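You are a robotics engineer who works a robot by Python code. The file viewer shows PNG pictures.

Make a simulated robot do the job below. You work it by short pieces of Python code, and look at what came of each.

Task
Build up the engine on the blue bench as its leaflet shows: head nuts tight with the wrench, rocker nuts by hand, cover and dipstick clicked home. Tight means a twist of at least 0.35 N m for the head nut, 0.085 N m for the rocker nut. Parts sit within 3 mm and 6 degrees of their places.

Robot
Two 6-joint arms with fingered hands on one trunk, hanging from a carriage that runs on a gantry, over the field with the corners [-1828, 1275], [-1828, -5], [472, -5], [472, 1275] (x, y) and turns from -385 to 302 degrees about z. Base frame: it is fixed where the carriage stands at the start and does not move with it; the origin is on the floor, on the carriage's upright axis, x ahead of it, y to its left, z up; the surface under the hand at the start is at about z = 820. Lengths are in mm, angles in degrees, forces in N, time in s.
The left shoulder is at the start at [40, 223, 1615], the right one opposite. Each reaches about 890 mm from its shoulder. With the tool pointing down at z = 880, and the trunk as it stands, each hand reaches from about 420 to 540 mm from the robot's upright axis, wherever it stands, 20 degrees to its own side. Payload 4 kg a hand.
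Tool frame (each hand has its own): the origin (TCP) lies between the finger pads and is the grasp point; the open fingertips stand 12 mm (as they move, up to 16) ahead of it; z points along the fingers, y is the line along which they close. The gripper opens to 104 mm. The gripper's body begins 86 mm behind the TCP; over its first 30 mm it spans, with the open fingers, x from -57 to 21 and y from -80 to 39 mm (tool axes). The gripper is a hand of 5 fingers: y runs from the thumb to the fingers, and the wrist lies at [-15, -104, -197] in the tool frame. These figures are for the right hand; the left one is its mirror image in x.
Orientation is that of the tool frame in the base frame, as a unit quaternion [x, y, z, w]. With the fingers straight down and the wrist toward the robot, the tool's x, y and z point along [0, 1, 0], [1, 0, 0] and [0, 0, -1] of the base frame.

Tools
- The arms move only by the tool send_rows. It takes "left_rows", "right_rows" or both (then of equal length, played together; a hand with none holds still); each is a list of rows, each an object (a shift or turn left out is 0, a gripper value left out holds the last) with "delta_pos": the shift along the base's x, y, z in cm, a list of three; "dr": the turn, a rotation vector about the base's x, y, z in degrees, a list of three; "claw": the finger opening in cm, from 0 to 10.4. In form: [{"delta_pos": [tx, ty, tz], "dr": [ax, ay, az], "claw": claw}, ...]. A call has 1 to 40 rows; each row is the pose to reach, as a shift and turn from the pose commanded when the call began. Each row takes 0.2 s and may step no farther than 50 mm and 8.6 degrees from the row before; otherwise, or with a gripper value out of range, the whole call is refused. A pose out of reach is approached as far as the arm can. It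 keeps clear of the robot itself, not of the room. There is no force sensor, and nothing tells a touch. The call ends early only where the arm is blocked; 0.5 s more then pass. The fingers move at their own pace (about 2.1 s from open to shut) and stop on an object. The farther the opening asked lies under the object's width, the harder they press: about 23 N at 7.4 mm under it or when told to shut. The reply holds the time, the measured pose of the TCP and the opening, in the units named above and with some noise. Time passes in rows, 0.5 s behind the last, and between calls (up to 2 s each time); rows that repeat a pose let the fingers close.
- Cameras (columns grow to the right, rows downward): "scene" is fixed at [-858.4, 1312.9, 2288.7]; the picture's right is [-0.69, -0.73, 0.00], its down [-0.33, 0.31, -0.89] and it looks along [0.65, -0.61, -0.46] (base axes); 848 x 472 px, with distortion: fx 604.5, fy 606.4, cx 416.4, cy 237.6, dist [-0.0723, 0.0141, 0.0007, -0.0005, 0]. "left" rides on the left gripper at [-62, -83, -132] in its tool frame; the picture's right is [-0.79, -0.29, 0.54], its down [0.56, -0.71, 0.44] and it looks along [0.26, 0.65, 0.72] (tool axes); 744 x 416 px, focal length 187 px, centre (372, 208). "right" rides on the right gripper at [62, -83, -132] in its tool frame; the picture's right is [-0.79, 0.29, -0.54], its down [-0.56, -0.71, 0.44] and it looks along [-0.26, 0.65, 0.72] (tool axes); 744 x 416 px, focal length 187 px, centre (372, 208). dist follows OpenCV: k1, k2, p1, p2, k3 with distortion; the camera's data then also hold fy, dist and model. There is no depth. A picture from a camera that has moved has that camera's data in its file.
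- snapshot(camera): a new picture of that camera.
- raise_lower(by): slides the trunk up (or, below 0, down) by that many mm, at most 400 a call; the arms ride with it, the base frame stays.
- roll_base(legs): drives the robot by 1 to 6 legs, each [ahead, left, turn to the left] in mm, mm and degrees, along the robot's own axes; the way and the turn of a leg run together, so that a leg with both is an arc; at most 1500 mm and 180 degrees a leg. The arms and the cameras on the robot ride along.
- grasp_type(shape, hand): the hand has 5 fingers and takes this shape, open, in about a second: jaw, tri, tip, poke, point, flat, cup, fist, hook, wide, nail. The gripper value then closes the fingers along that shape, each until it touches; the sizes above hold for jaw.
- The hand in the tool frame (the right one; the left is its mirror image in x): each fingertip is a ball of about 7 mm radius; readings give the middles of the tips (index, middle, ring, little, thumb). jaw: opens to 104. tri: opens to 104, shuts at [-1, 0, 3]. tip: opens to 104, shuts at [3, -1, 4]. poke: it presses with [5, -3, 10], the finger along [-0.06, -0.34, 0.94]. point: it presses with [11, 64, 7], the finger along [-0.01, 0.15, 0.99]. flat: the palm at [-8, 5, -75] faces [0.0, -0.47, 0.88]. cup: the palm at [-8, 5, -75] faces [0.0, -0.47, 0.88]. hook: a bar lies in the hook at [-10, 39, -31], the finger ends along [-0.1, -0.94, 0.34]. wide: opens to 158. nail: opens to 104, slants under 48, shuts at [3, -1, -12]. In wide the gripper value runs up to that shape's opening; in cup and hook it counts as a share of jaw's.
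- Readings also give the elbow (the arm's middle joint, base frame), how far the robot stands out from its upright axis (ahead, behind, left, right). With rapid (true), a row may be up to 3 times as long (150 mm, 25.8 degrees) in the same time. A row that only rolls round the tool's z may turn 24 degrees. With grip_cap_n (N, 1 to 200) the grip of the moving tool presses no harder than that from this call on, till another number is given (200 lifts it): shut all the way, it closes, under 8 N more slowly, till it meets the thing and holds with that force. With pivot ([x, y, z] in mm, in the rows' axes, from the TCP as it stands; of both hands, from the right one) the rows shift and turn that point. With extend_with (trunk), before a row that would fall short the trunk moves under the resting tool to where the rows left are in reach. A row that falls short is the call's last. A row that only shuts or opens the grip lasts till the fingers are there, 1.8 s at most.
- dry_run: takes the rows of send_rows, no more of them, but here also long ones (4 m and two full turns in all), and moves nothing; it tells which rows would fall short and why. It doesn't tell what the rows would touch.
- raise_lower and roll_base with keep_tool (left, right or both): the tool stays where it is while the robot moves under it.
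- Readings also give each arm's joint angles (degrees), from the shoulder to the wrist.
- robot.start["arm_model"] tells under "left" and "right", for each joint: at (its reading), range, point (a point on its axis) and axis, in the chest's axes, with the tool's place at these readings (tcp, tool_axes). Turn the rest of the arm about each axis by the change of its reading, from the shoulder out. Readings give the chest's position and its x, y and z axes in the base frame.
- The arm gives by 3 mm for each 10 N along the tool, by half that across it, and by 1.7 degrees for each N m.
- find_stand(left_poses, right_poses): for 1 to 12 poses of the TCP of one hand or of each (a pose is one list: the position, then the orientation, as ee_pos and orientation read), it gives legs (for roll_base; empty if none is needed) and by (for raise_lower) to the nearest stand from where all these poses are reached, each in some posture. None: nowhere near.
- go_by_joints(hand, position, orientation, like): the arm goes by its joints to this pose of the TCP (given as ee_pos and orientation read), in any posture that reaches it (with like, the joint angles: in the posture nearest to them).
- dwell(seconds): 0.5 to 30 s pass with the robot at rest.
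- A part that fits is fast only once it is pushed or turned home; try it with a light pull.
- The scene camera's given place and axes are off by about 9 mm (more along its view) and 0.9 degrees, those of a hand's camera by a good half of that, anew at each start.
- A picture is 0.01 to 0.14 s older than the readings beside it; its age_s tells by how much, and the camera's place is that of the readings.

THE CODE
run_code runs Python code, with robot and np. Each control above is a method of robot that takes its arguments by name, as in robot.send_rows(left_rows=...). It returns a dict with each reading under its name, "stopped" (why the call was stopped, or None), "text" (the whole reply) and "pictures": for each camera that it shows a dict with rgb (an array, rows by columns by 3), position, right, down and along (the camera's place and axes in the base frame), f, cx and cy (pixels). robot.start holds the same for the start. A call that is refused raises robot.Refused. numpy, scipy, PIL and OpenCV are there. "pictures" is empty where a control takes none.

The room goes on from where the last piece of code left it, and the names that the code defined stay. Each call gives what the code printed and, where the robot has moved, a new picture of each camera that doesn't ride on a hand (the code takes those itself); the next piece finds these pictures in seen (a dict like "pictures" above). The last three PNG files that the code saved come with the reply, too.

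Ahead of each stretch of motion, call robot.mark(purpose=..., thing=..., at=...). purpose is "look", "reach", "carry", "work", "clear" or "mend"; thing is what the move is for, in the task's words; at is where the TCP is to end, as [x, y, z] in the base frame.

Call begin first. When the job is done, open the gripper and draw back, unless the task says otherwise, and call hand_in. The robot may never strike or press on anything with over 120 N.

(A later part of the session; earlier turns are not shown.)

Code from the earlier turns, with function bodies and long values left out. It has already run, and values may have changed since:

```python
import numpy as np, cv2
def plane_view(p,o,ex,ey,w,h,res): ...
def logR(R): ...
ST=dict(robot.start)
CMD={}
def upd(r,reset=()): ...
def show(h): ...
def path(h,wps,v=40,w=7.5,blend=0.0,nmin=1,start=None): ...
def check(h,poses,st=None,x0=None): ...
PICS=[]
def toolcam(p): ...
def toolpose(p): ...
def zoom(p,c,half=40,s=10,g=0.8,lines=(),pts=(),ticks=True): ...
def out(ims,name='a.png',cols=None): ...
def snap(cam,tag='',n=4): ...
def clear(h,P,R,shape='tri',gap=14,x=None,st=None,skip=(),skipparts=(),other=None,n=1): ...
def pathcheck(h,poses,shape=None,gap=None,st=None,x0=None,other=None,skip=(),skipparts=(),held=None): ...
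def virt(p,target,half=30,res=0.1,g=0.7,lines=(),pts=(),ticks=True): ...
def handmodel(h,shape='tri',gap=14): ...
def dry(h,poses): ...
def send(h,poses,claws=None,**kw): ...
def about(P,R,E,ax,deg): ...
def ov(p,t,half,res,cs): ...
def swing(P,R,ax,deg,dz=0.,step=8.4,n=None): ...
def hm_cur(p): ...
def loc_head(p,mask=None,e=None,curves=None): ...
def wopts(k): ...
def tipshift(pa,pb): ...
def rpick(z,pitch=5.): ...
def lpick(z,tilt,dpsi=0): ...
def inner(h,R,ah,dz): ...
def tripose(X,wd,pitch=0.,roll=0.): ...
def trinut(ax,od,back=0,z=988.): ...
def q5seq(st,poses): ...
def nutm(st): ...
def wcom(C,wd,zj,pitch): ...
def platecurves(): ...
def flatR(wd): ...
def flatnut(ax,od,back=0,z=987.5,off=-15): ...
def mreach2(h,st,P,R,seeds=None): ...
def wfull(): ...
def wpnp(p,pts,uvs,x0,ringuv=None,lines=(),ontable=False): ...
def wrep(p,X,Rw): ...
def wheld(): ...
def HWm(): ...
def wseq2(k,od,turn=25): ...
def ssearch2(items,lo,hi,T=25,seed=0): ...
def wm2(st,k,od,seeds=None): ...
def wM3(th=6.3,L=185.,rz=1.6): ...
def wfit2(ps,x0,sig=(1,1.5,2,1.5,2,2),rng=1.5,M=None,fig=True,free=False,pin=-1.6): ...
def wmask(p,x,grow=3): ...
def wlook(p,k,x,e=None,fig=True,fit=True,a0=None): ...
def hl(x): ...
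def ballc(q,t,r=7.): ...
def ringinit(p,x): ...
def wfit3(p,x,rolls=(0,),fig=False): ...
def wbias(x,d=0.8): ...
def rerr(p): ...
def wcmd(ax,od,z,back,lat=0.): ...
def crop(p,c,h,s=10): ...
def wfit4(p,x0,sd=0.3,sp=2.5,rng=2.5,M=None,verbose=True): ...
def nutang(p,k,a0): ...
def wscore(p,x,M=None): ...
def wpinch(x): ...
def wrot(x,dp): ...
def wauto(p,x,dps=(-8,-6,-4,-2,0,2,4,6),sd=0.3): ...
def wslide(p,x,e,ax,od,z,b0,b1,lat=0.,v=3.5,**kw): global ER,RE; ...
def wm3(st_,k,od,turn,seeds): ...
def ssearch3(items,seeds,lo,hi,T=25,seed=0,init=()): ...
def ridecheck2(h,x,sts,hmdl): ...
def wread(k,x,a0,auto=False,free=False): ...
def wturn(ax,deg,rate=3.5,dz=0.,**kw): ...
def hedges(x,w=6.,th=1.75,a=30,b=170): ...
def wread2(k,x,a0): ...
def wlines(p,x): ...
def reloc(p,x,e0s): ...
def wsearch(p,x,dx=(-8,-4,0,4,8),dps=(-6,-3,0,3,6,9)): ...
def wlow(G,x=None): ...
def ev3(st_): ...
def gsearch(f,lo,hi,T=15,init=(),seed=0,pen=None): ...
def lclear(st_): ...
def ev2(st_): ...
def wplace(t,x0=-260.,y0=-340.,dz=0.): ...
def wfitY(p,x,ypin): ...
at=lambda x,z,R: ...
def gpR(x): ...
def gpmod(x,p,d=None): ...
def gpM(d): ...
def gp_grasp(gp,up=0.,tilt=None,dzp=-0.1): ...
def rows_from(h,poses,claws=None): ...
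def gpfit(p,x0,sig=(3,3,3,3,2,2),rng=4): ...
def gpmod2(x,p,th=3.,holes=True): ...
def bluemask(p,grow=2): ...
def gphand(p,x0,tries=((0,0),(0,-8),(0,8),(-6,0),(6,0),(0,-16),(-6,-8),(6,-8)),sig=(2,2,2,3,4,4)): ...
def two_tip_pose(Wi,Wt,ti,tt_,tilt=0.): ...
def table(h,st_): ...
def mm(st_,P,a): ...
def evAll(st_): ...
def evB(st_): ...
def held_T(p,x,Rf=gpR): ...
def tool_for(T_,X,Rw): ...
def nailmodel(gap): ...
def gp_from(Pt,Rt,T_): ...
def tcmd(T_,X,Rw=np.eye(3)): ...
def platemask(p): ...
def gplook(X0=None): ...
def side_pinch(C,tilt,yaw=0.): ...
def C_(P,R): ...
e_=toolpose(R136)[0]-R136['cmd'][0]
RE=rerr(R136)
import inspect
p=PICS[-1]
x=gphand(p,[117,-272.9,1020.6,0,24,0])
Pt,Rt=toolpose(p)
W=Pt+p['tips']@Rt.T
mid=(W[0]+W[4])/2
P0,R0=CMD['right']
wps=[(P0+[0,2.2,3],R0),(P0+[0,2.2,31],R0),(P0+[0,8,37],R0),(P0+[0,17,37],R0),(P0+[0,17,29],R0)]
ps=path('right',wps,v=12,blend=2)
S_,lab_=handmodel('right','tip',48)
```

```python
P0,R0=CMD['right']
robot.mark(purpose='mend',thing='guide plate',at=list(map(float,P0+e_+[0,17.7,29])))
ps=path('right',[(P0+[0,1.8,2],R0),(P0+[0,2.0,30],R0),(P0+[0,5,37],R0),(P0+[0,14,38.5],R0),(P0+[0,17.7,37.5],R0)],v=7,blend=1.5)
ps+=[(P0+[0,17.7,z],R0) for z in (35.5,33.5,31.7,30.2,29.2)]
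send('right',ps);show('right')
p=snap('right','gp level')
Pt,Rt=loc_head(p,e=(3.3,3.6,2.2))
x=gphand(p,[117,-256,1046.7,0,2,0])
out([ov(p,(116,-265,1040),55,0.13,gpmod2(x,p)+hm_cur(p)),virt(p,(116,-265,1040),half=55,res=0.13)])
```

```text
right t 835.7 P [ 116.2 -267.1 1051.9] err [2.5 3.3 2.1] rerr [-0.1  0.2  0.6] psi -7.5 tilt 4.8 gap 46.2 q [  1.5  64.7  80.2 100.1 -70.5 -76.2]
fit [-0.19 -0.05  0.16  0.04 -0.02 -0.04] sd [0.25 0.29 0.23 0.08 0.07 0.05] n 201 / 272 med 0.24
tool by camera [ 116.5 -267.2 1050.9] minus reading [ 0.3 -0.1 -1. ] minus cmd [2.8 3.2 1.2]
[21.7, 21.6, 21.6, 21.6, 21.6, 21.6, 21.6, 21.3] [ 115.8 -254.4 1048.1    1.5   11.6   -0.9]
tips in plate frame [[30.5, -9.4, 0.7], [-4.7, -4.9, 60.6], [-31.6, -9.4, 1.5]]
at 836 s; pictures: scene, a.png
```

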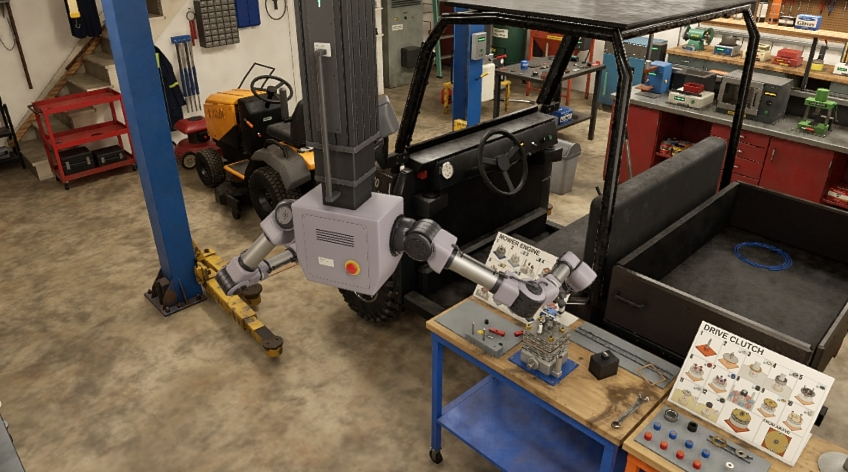

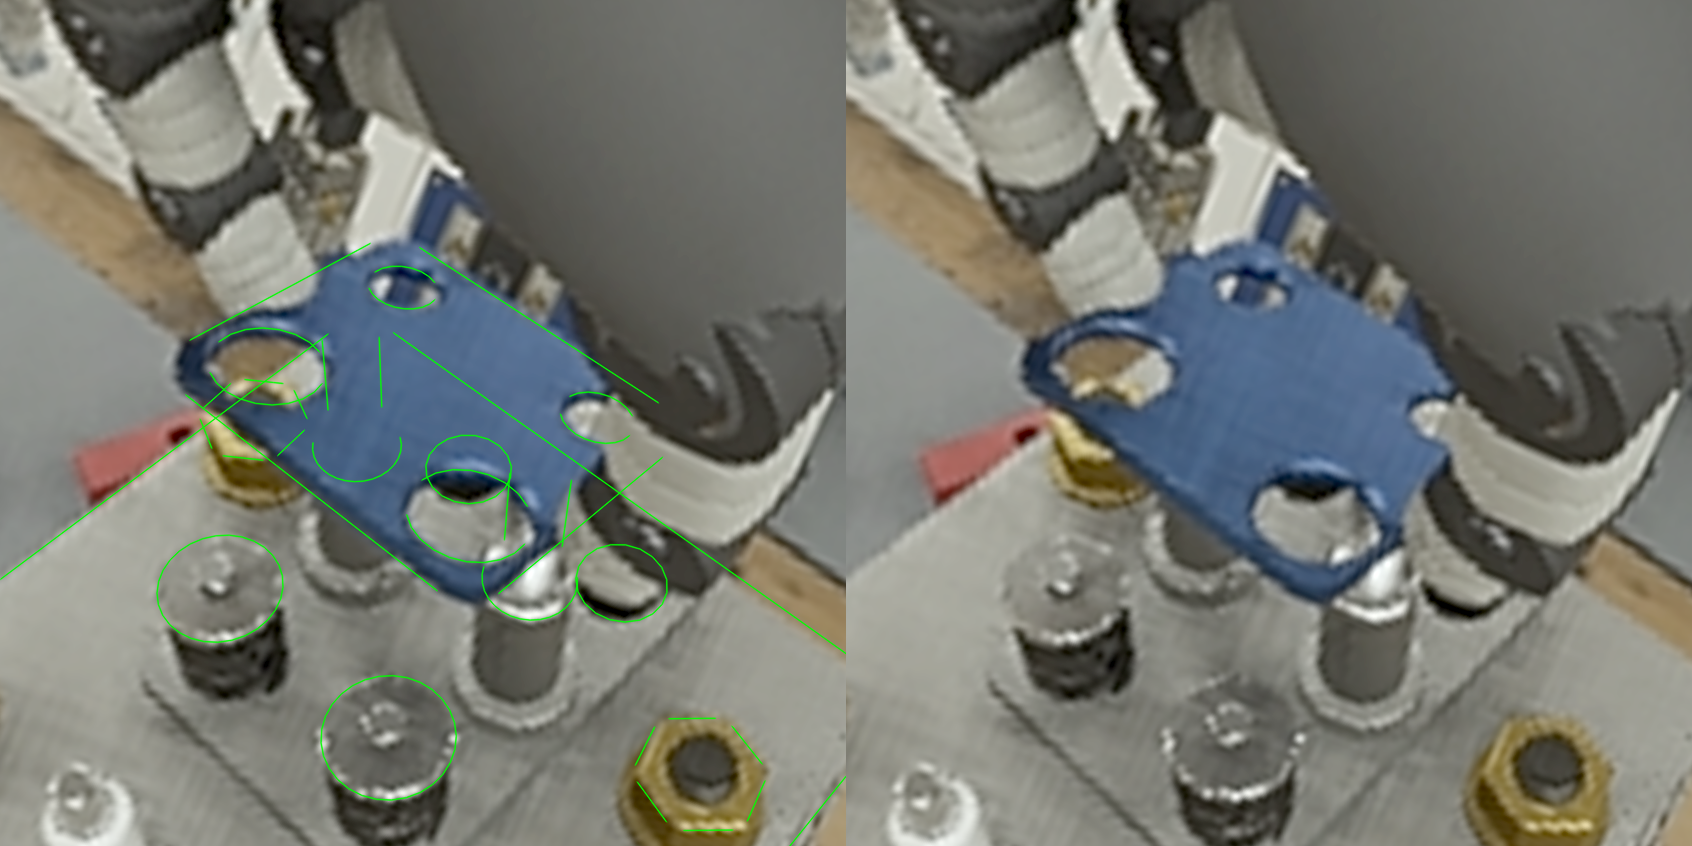

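```python
P1,R1=CMD['right']
send('right',[(P1+[0,0,-1.3],R1),(P1+[0,0,-2.5],R1)]);show('right')
p=snap('right','gp level')
Pt,Rt=loc_head(p,e=(2.8,3.2,1.8))
x=gphand(p,[116,-254.4,1046.7,1,2,0])
print(p['tips'])
out([ov(p,(116,-265,1040),55,0.13,gpmod2(x,p)+hm_cur(p)),virt(p,(116,-265,1040),half=55,res=0.13)])
```

```text
right t 836.5 P [ 115.1 -268.4 1050.3] err [1.4 2.  3. ] rerr [-0.1  0.2  0.6] psi -7.5 tilt 4.8 gap 46.2 q [  1.6  64.3  79.9  99.8 -70.5 -76.4]
fit [-0.1   0.12  0.1  -0.01 -0.02 -0.03] sd [0.25 0.29 0.23 0.08 0.07 0.05] n 193 / 265 med 0.23
tool by camera [ 116.3 -266.9 1049.4] minus reading [ 1.2  1.5 -0.9] minus cmd [2.6 3.5 2.2]
[21.9, 21.3, 21.3, 21.1, 21.1, 20.7, 20.3, 16.4] [ 115.1 -253.7 1044.2    1.3    4.7   -0.2]
tips in plate frame [[29.6, -10.3, 1.9], [-4.9, -12.2, 62.0], [-31.1, -9.7, 2.4]]
[[  7.7  27.8   4.1]
 [ -9.6  -4.1 -55. ]
 [-26.5  -6.2 -61.7]
 [-43.3  -7.6 -67.6]
 [ -1.4 -32.2   3.2]]
at 837 s; pictures: scene, a.png
```

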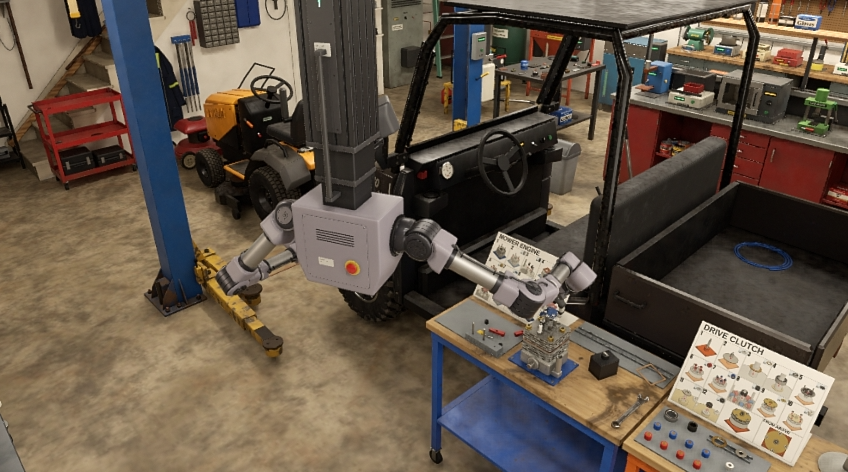

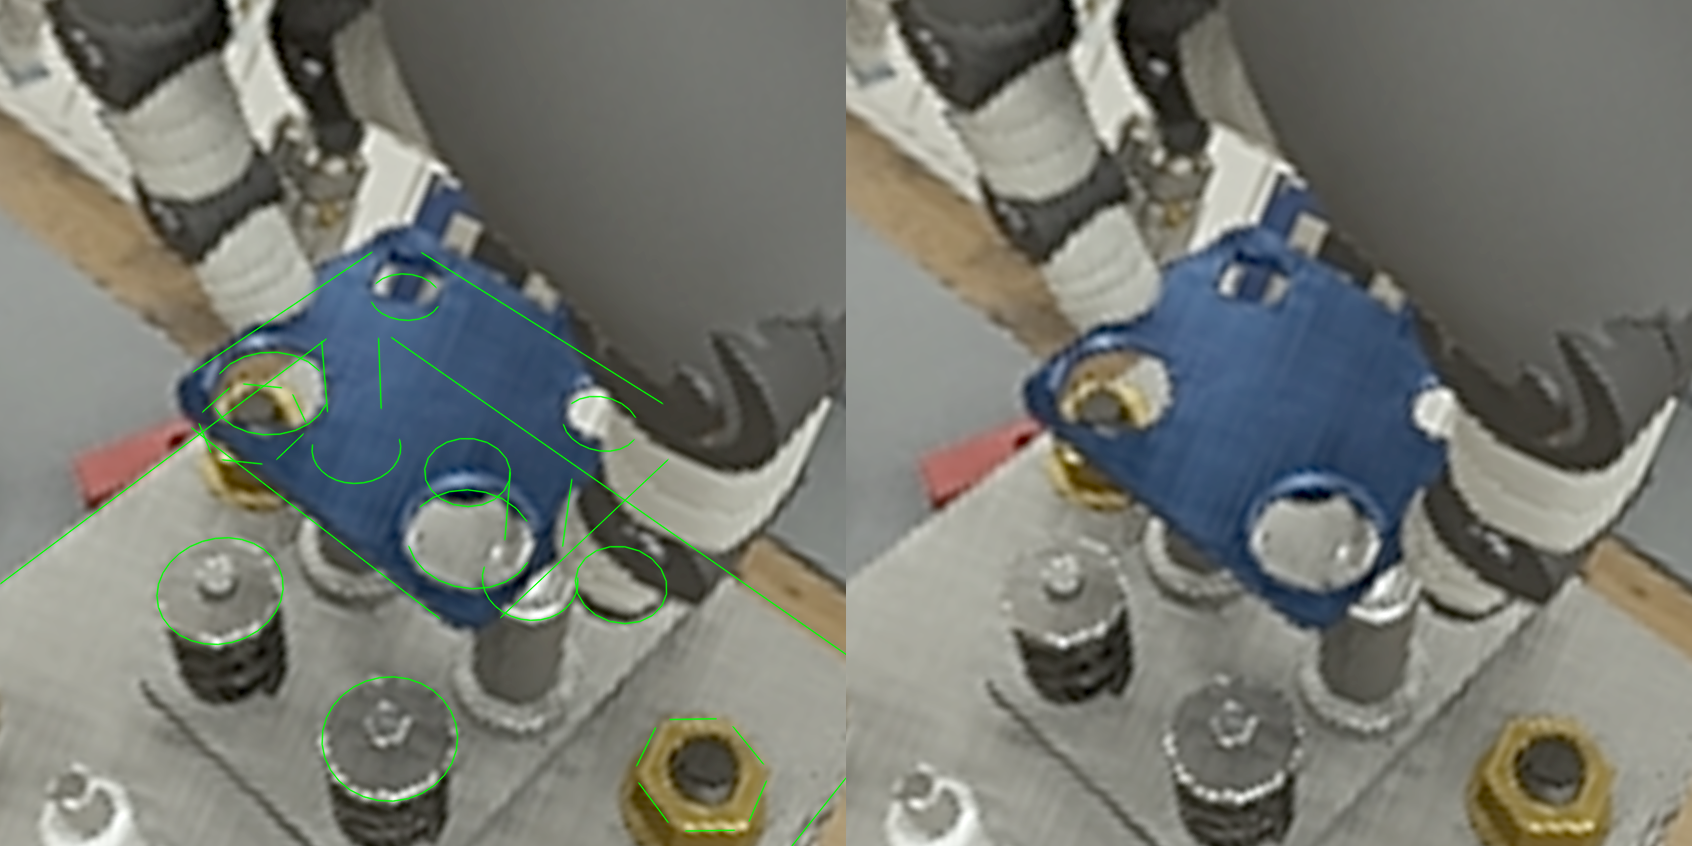

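```python
ims=[]
for x0 in ([115.5,-253,1046.7,1,-1,0],[115.5,-252.5,1046.2,1,-5,0]):
    x=gphand(p,x0,tries=((0,0),(0,-2),(-2,0),(2,0)),sig=(1.5,1.5,0.3,2,3,1))
    ims.append(ov(p,(116,-265,1045),38,0.09,gpmod2(x,p)))
out(ims)
```

```text
[20.3, 20.1, 20.1, 20.0] [ 114.4 -252.7 1046.4    1.3    1.5   -0.1]
tips in plate frame [[30.3, -11.4, -0.8], [-4.4, -16.6, 59.0], [-30.4, -10.8, -0.4]]
[20.7, 20.3, 20.2, 20.2] [ 114.6 -252.9 1046.     1.3    1.3   -0.1]
tips in plate frame [[30.1, -11.2, -0.5], [-4.6, -16.6, 59.4], [-30.6, -10.6, -0.1]]
at 837 s; pictures: a.png
```

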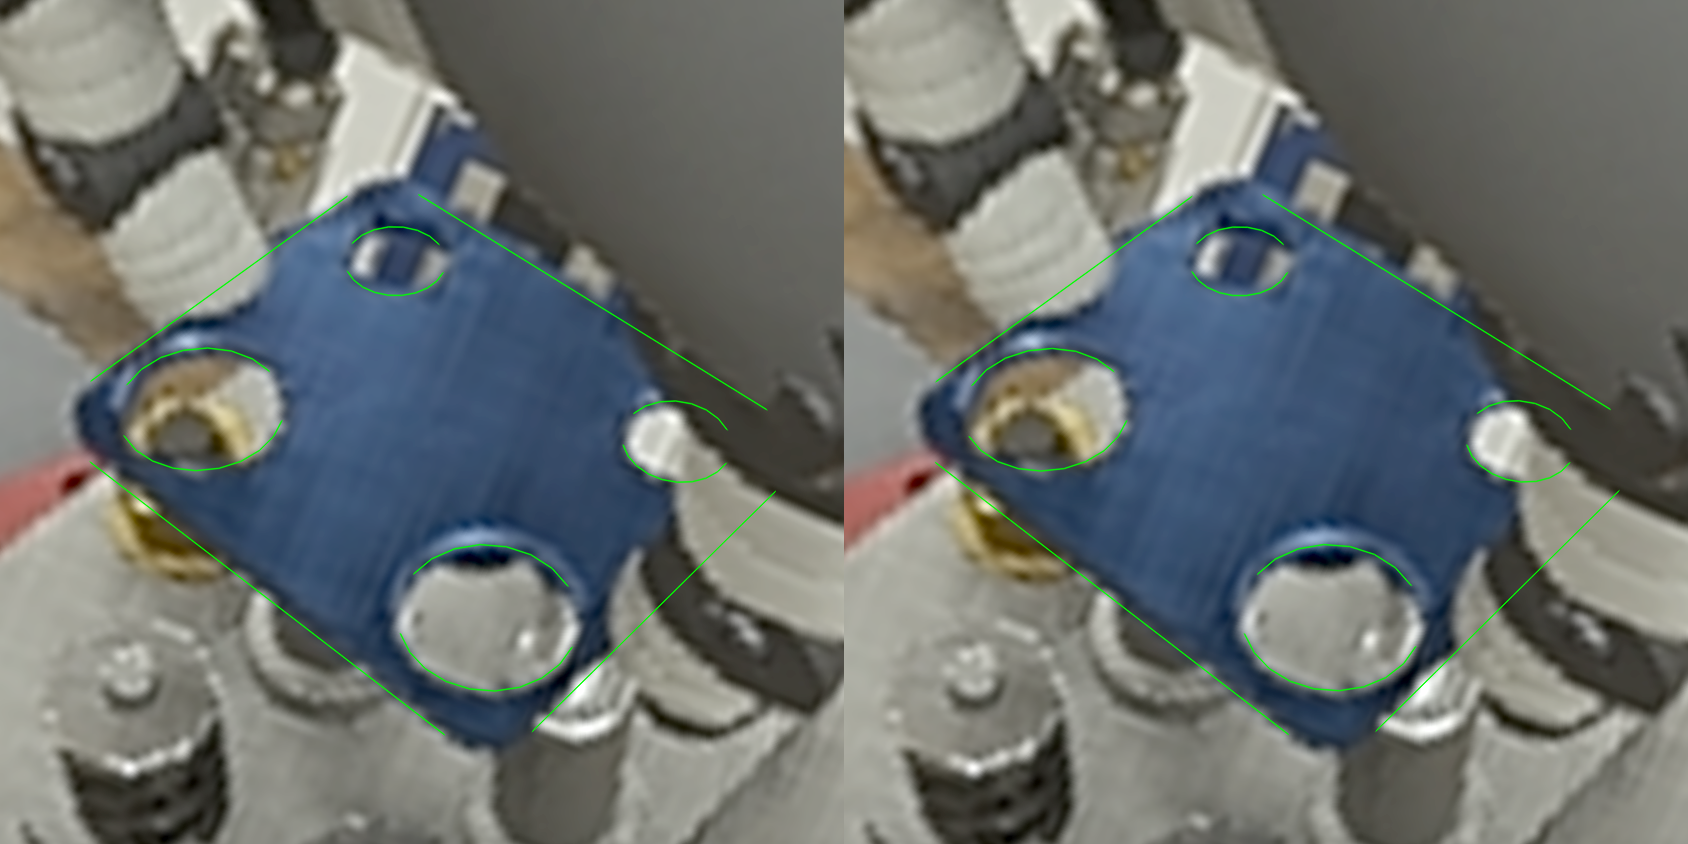

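```python
xl=np.array([114.5,-252.7,1046.6,1.3,1.0,-0.1])
TG=held_T(p,xl);e_=np.array([2.8,3.4,1.9])
Rw=gpR([0,0,0,0,1.0,0])
g1=tcmd(TG,[116.1,-268.6,1049.5],Rw);g2=tcmd(TG,[116.1,-268.6,1022.0],Rw)
P1,R1=CMD['right'];print(P1,g1[0],g2[0],np.degrees(logR(g1[1]@R1.T)))
robot.mark(purpose='carry',thing='guide plate',at=list(map(float,tool_for(TG,[116.1,-268.6,997],Rw)[0])))
ps=path('right',[(P1+[0,0,4],R1),g1,g2],v=7,blend=1.5)
print(pathcheck('right',ps,'tip',46,skip=('guide',)))
send('right',ps);show('right')
p=snap('right','gp over peds')
Pt,Rt=loc_head(p,e=e_)
x0=gp_from(Pt,Rt,TG);print(x0)
x=gphand(p,x0,tries=((0,0),(0,3)),sig=(1.5,1.5,0.5,2,3,1))
out([ov(p,(116,-272,1020),38,0.09,gpmod2(x,p)),virt(p,(116,-272,1020),half=38,res=0.09)])
```

```text
[ 113.7 -270.4 1047.3] [ 114.8 -286.2 1050.4] [ 114.8 -286.2 1022.9] [-0.1  0.2 -1.7]
{'margin': 40.4, 'clear': (0.9, 'rstudL', 'indextip', 0), 'jump': 2, 'n': 8, 'x': array([  9.5,  56.7,  71.9,  91.3, -74.6, -78.3])}
right t 838.6 P [ 116.4 -283.6 1024.9] err [1.6 2.6 2. ] rerr [-0.1 -0.2  0.5] psi -9.3 tilt 4.9 gap 45.3 q [  8.2  57.6  73.3  92.5 -73.9 -78.1]
fit [-0.32 -0.25 -0.1   0.08 -0.09 -0.03] sd [0.2  0.25 0.17 0.08 0.07 0.05] n 201 / 269 med 0.21
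tool by camera [ 117.5 -282.4 1024.8] minus reading [ 1.1  1.2 -0.1] minus cmd [2.8 3.9 1.8]
[ 116.2 -268.1 1022.    -0.4    1.3   -0.3]
[7.9, 7.3] [ 115.  -268.4 1021.8    0.5   -5.     3.6]
tips in plate frame [[31.2, -11.4, -0.1], [-7.4, -23.1, 56.2], [-29.4, -9.9, -3.7]]
at 839 s; pictures: scene, a.png
```

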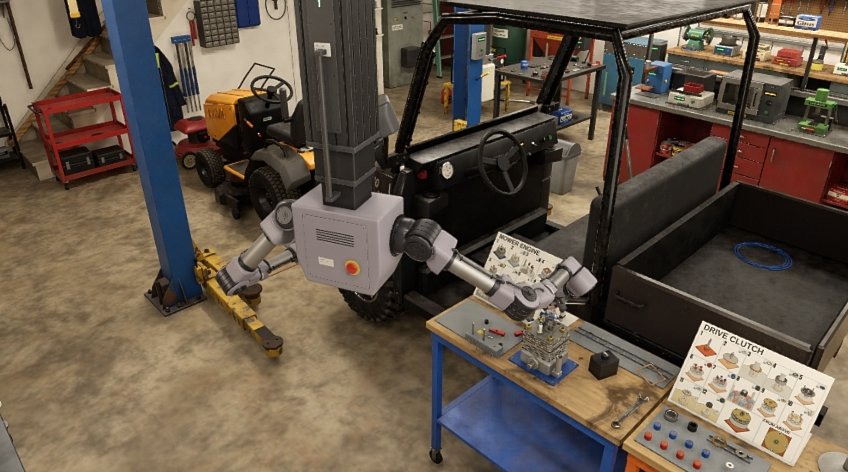

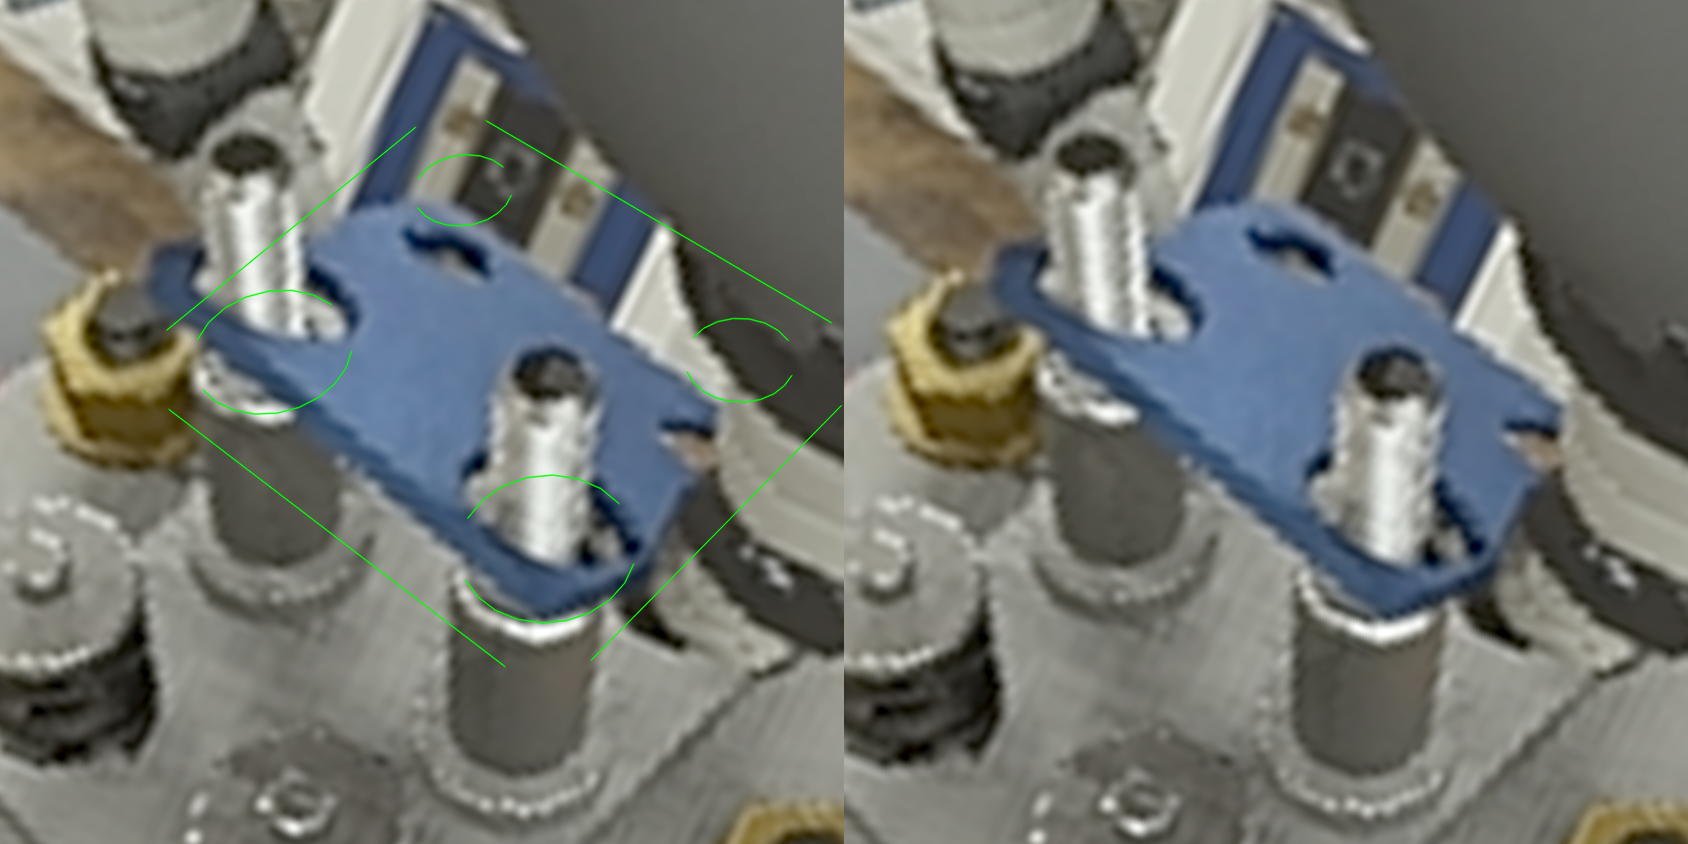

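```python
x=gphand(p,[116.5,-270,1026,0,30,0],tries=((0,0),(0,3),(5,0),(-5,0),(5,-4),(-5,-4)),sig=(2,2,2,2,4,3))
for P_,R_ in ps: print(gp_from(P_+e_,RE@R_,TG).round(1))
print(p['tips'])
out([ov(p,(116,-272,1020),38,0.09,gpmod2(x,p)),virt(p,(140,-280,1020),half=20,res=38*2/0.09/40 and 40/844)[:844,:844]])
```

```text
[19.8, 19.3, 17.3, 17.1, 17.0, 16.9] [ 115.8 -269.8 1026.7   -2.1   28.4    0.5]
tips in plate frame [[30.8, -10.5, -0.9], [-4.4, 10.7, 55.0], [-29.9, -11.6, -0.7]]
[ 114.7 -253.2 1049.8    1.7    1.    -0.2]
[ 115.3 -260.  1050.     0.9    1.    -0.1]
[ 115.9 -266.9 1049.6    0.2    1.    -0. ]
[ 116.1 -268.6 1043.6    0.     1.     0. ]
[ 116.1 -268.6 1036.7    0.     1.     0. ]
[ 116.1 -268.6 1029.7    0.     1.     0. ]
[ 116.1 -268.6 1024.4    0.     1.     0. ]
[ 116.1 -268.6 1022.    -0.     1.     0. ]
[[  7.7  27.8   4.1]
 [ -9.6  -4.1 -55. ]
 [-26.5  -6.2 -61.7]
 [-43.3  -7.6 -67.6]
 [ -1.4 -32.2   3.2]]
at 839 s; pictures: a.png
```

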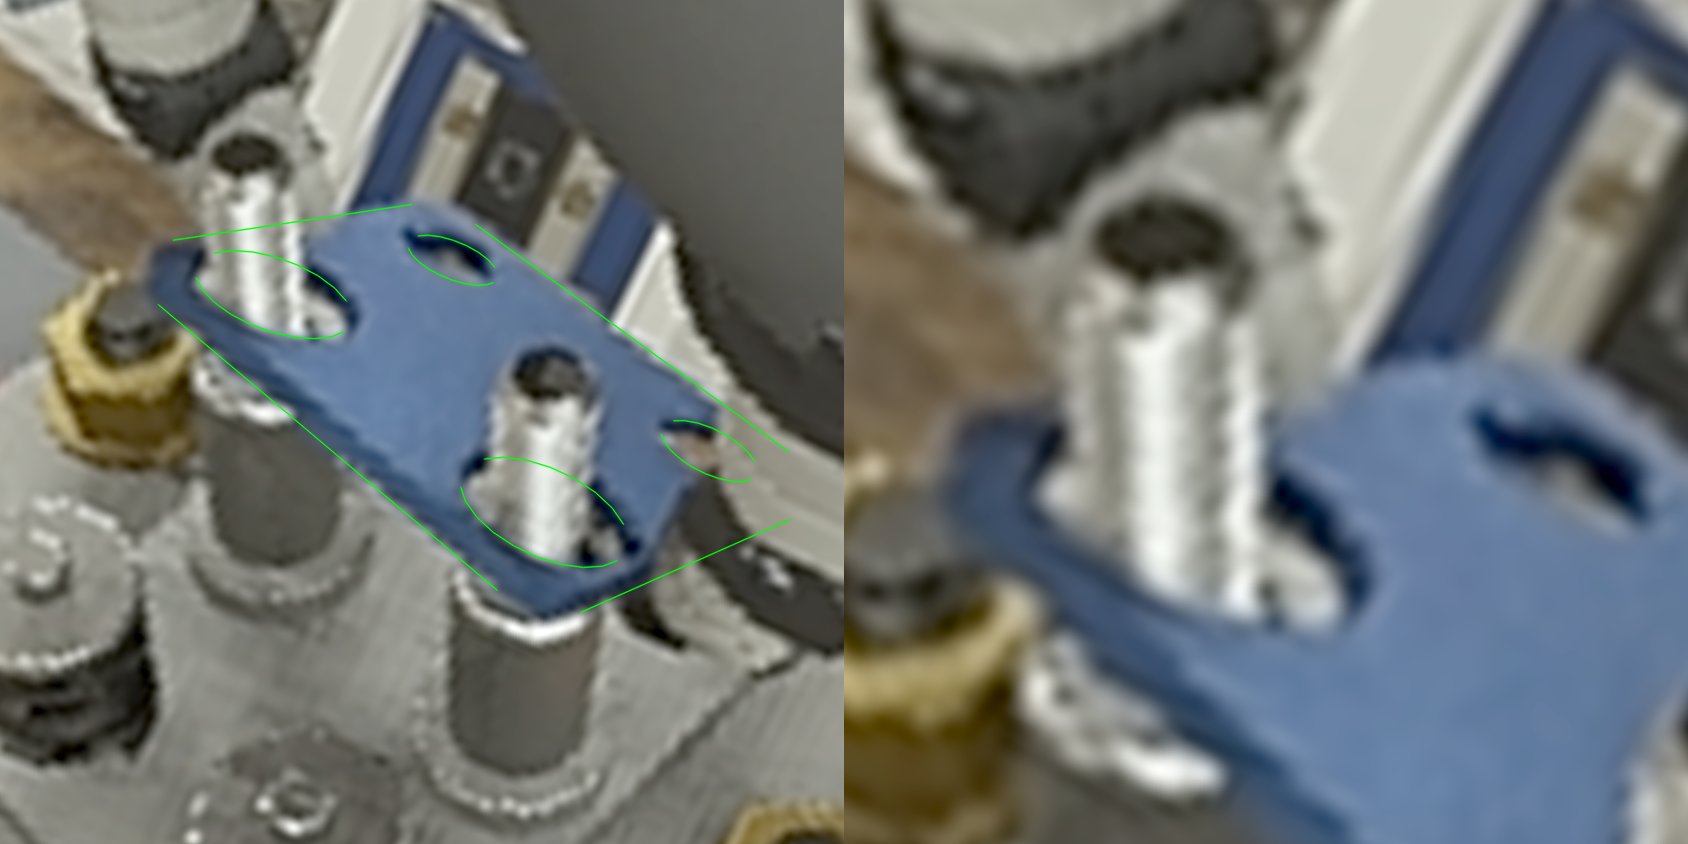

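```python
pa=p
upd(robot.dwell(seconds=1.5))
p=snap('right','gp wait');print(pa['t'],p['t'],ST['t'])
Pt,Rt=loc_head(p,e=e_)
x2=gphand(p,x,tries=((0,0),(0,3),(5,0),(-5,0)),sig=(2,2,2,2,4,3))
out([virt(pa,(116,-272,1020),half=38,res=0.09),virt(p,(116,-272,1020),half=38,res=0.09)])
```

```text
838.6 840.1 840.1
fit [-0.23 -0.23 -0.17  0.07 -0.1  -0.03] sd [0.21 0.26 0.17 0.08 0.07 0.05] n 205 / 269 med 0.23
tool by camera [ 117.6 -282.3 1024.9] minus reading [ 1.3  1.2 -0.1] minus cmd [2.8 3.9 1.9]
[19.7, 19.7, 19.6, 19.2] [ 115.7 -269.5 1027.2   -2.3   28.5    1. ]
tips in plate frame [[31.0, -10.9, -0.8], [-4.5, 10.3, 54.8], [-29.6, -12.0, -1.0]]
at 840 s; pictures: scene, a.png
```

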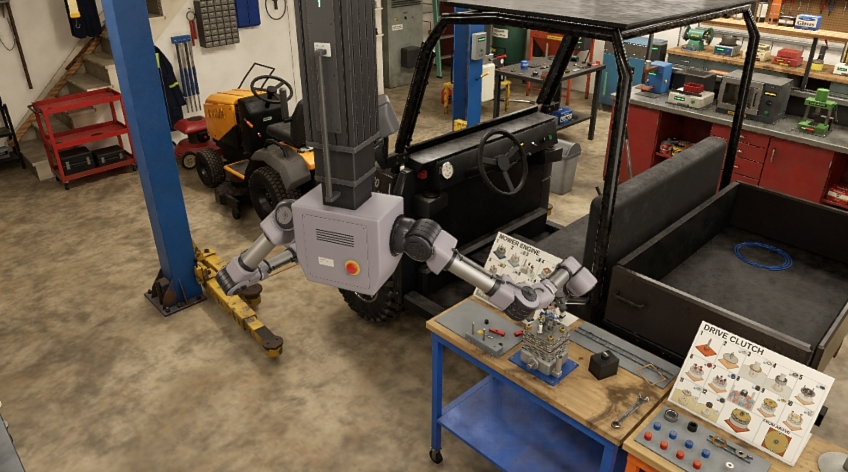

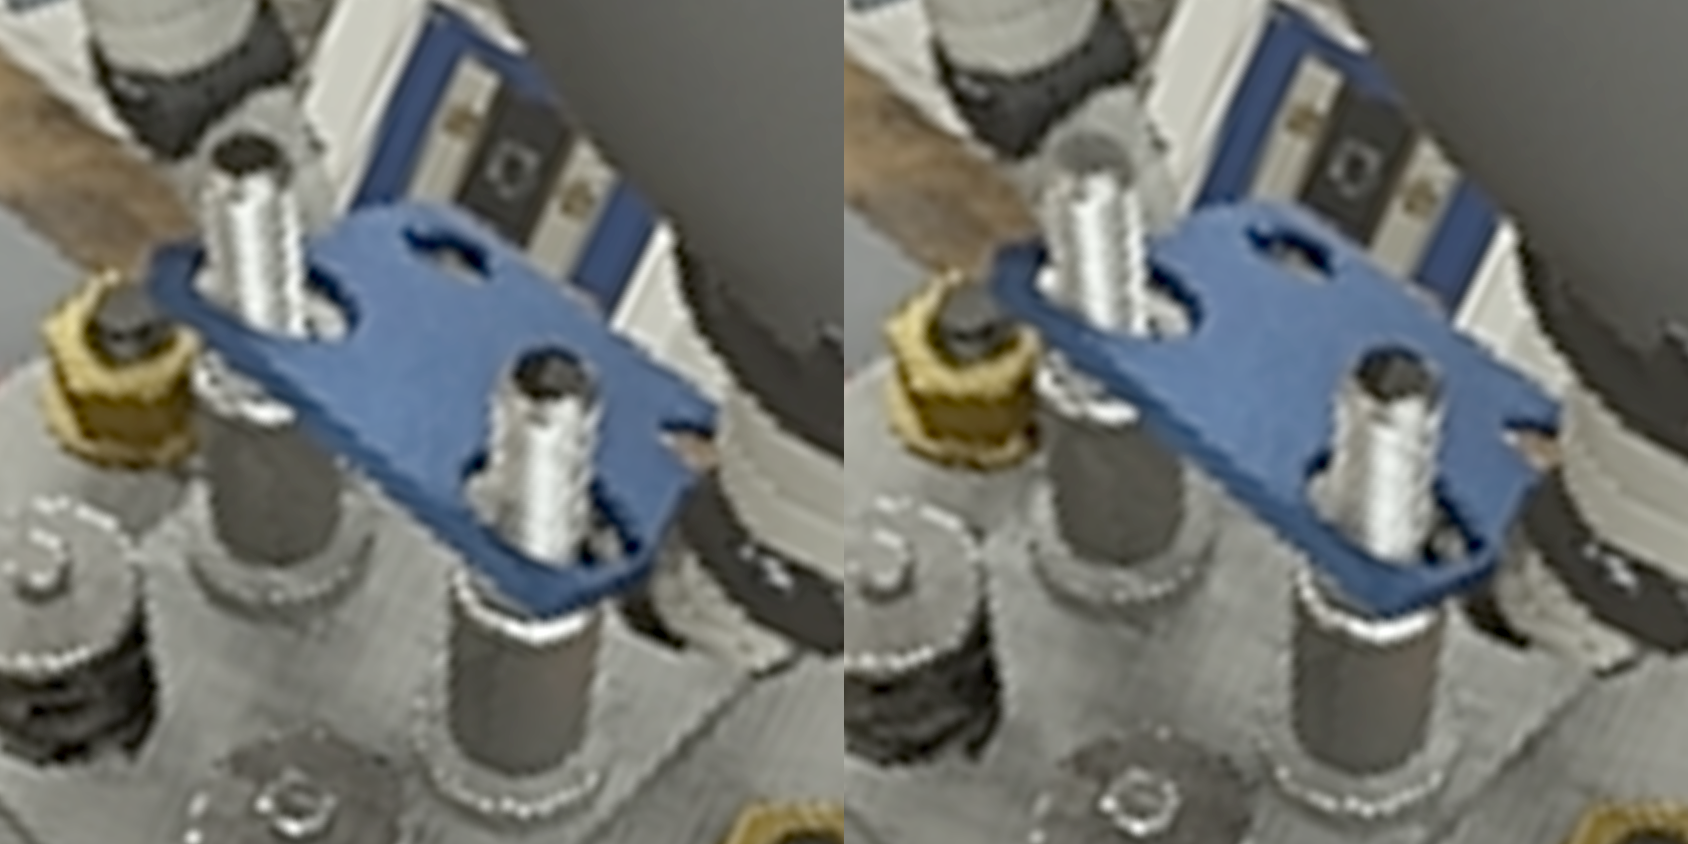

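```python
P0,R0=CMD['right'];W=Pt+p['tips']@Rt.T;mid=(W[0]+W[4])/2;print(mid)
dy=-265.3-mid[1];dz=1054.2-mid[2];zl=1047.3-P0[2]
print(dy,dz,zl)
robot.mark(purpose='mend',thing='guide plate',at=list(map(float,P0+e_+[0,0,dz])))
ps=[(P0+np.array(d),R0) for d in [(0,0.6,4),(0,1,12),(0,1,21),(0,1,29),(0,1,dz),(0,4,dz+1),(0,10,dz+1),(0,dy,dz+0.5),(0,dy,dz-1.5),(0,dy,dz-4),(0,dy,zl+2.8),(0,dy,zl+1.2),(0,dy,zl),(0,dy,zl),(0,dy,zl),(0,dy,zl+3),(0,dy,zl+7),(0,dy-4,zl+8),(0,4,zl+8),(0,0,zl+7)]]
send('right',ps);show('right')
p=snap('right','gp lifted')
Pt,Rt=loc_head(p,e=e_)
x0=gp_from(Pt,Rt,TG);print(x0)
x=gphand(p,x0,tries=((0,0),(0,3),(8,0),(16,0),(-5,0)),sig=(1.5,1.5,1,2,4,1.5))
out([ov(p,(116,-272,1050),38,0.09,gpmod2(x,p)),virt(p,(116,-272,1050),half=38,res=0.09)])
```

```text
[ 116.  -279.2 1020.9]
13.86849870778127 33.27702788792453 24.372825565230073
right t 845.0 P [ 115.9 -283.2 1056.4] err [1.1 3.  2.1] rerr [-0.2 -0.1  0.5] psi -9.2 tilt 5.0 gap 35.1 q [  6.4  62.1  77.5  96.3 -73.3 -74.6]
fit [-0.21 -0.13  0.2   0.03 -0.   -0.01] sd [0.24 0.27 0.2  0.07 0.07 0.05] n 250 / 343 med 0.22
tool by camera [ 116.6 -283.  1056.8] minus reading [0.7 0.2 0.4] minus cmd [1.8 3.3 2.5]
[ 115.3 -268.7 1054.1   -0.5    1.3   -0.1]
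[10.5, 8.6, 7.3, 7.1, 6.9] [ 112.9 -267.2 1053.3   -1.9   31.9    0.1]
tips in plate frame [[27.2, -10.2, 5.6], [-1.2, 13.3, 59.5], [-21.3, -10.9, 7.0]]
at 845 s; pictures: scene, a.png
```

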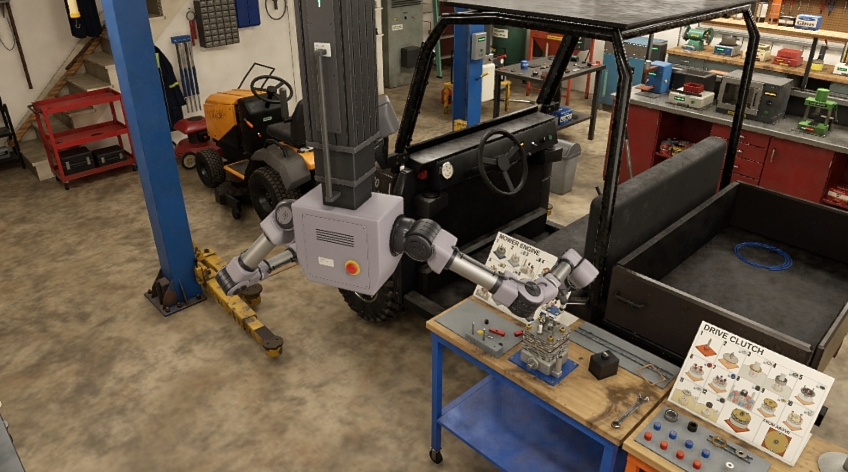

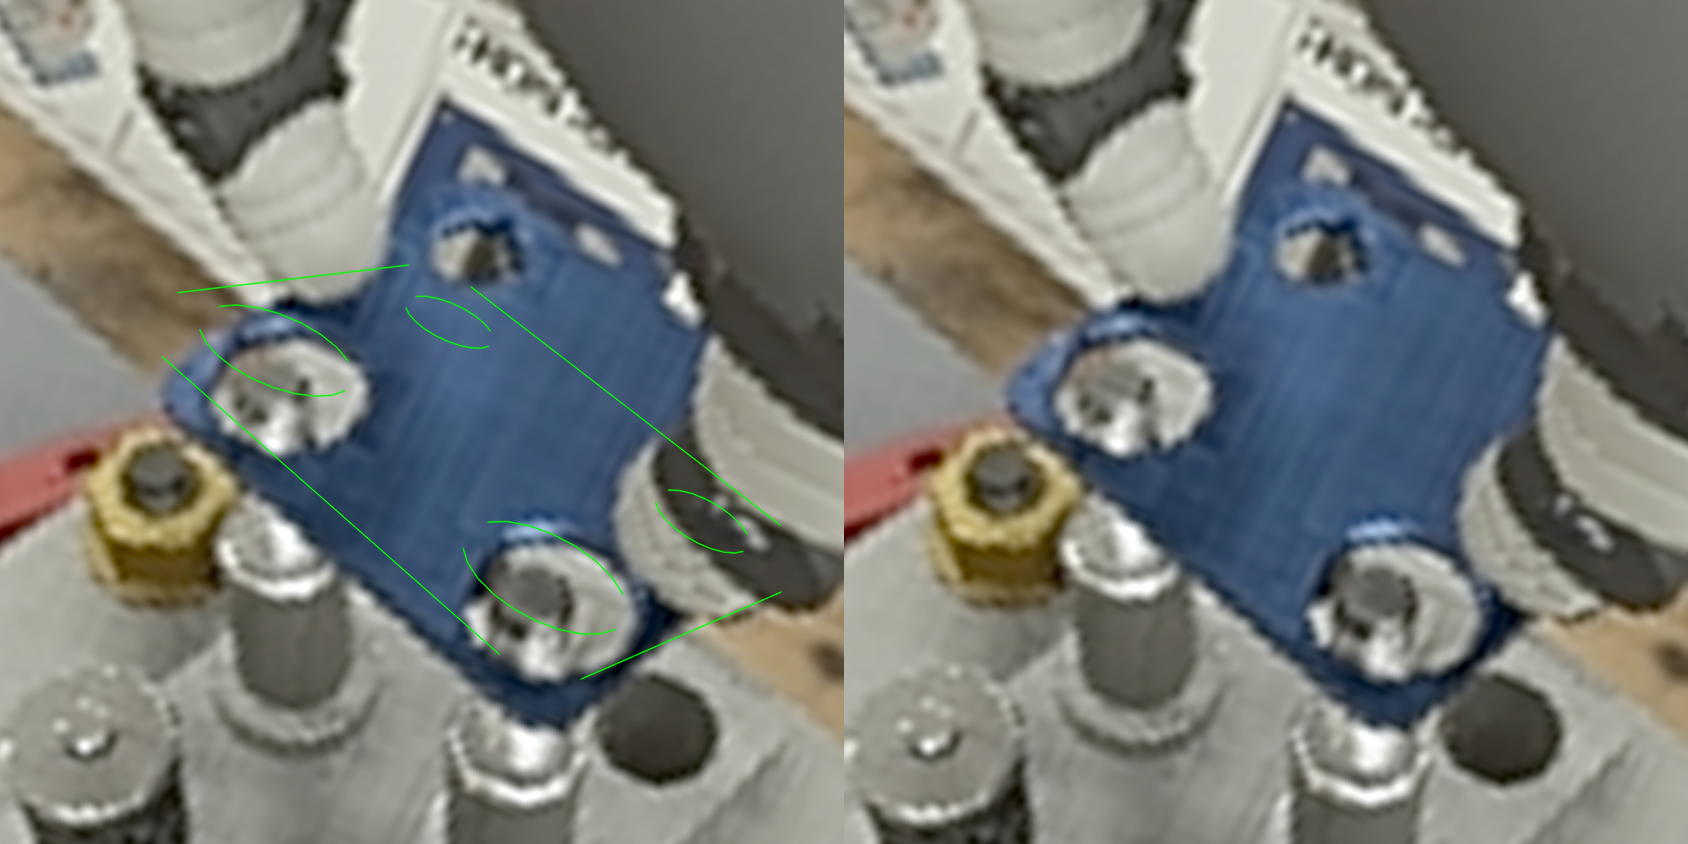

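```python
pa=p
print(pa['tips'],pa['t'])
p=snap('right','gp slip');print(p['t'],p['tips']);show('right')
Pt,Rt=loc_head(p,e=e_)
out([virt(pa,(116,-272,1030),half=55,res=0.13),virt(p,(116,-272,1030),half=55,res=0.13)])
```

```text
[[  7.5  22.2   4.1]
 [ -9.6  -3.5 -53.5]
 [-26.5  -6.2 -61.7]
 [-42.   -9.7 -67.4]
 [ -0.5 -25.7   2.8]] 845.0
845.0 [[  7.5  22.2   4.1]
 [ -9.6  -3.5 -53.5]
 [-26.5  -6.2 -61.7]
 [-42.   -9.7 -67.4]
 [ -0.5 -25.7   2.8]]
right t 845.0 P [ 115.9 -283.2 1056.4] err [1.1 3.  2.1] rerr [-0.2 -0.1  0.5] psi -9.2 tilt 5.0 gap 35.1 q [  6.4  62.1  77.5  96.3 -73.3 -74.6]
fit [-0.23 -0.05  0.14  0.02 -0.01 -0.02] sd [0.24 0.27 0.2  0.07 0.07 0.05] n 252 / 343 med 0.22
tool by camera [ 116.6 -282.9 1056.9] minus reading [0.7 0.3 0.5] minus cmd [1.8 3.3 2.6]
at 845 s; pictures: a.png
```

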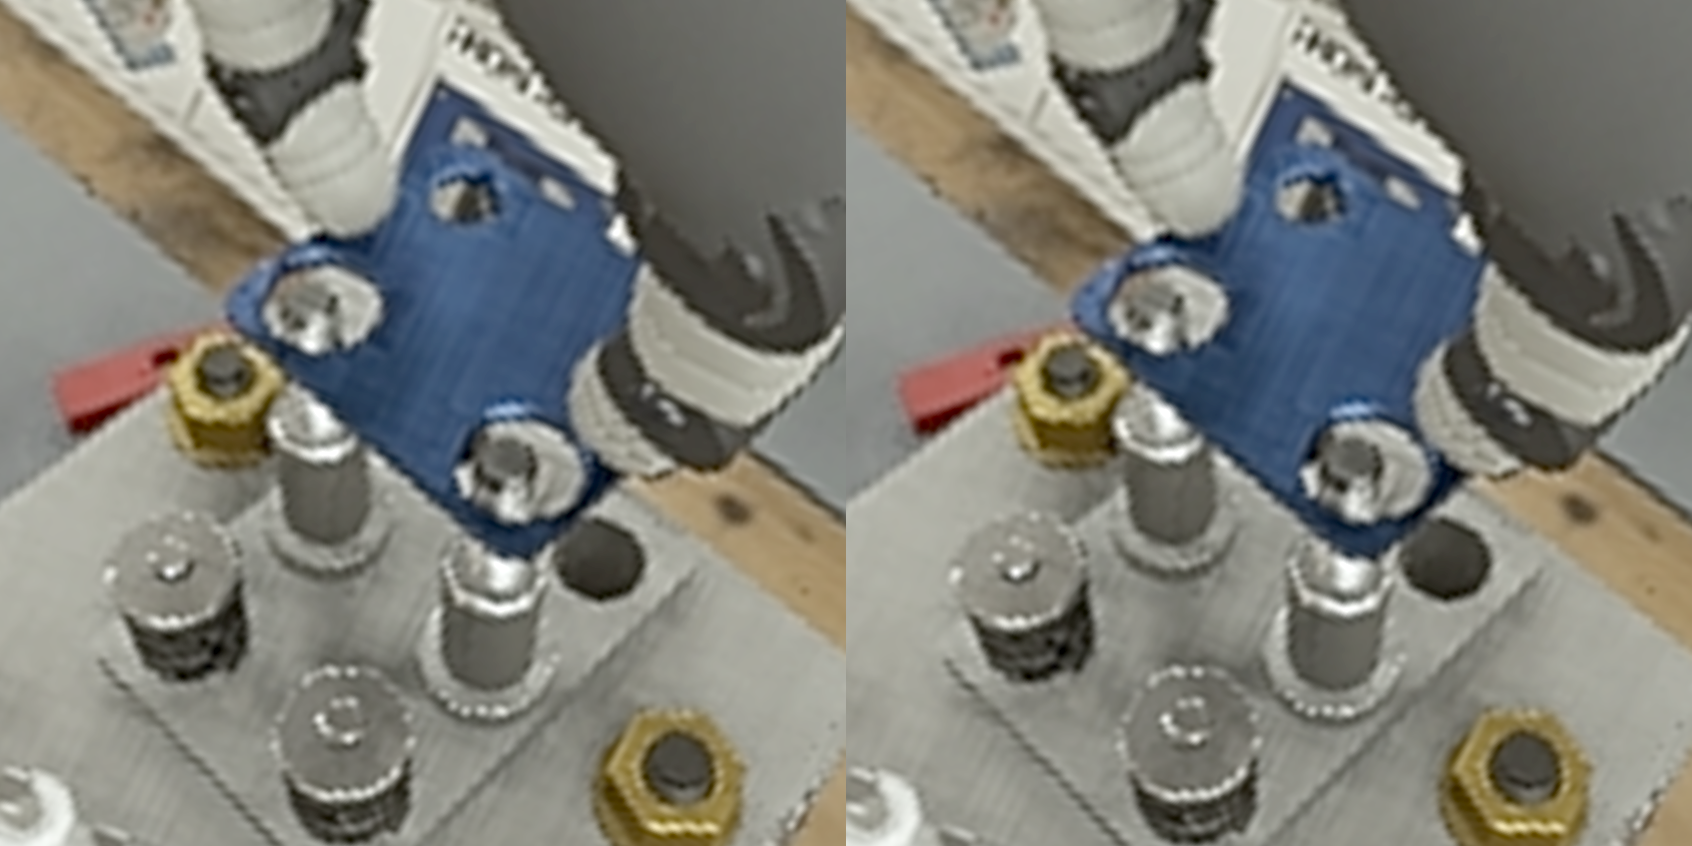

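```python
ims=[]
for x0 in ([116,-269,1049,0,-2,0],[116,-270,1045,0,-8,0],[114,-267,1054,0,-5,0]):
    x=gphand(p,x0,tries=((0,0),(0,3),(-5,0),(4,0)),sig=(2,2,2,2,4,2))
    ims.append(ov(p,(116,-275,1050),42,0.14,gpmod2(x,p)))
out(ims)
out([virt(p,(135,-280,1050),half=20,res=0.047,g=0.6),virt(p,(98,-280,1050),half=20,res=0.047,g=0.6)],'b.png')
```

```text
[20.2, 20.0, 20.0, 19.8] [ 114.8 -269.4 1043.7   -0.1    7.4   -0.6]
tips in plate frame [[25.1, -8.8, 9.9], [-2.9, -9.1, 68.9], [-23.4, -8.6, 11.3]]
[20.4, 20.3, 20.1, 20.0] [ 115.4 -270.1 1042.4    0.2    6.    -1.5]
tips in plate frame [[24.6, -8.4, 10.6], [-2.4, -9.8, 70.0], [-23.9, -7.9, 12.7]]
[21.6, 19.8, 19.8, 19.8] [ 113.2 -268.1 1046.4   -2.6   10.3    3.2]
tips in plate frame [[26.6, -8.9, 9.6], [-4.9, -7.4, 66.8], [-21.9, -10.7, 8.1]]
at 845 s; pictures: a.png, b.png
```

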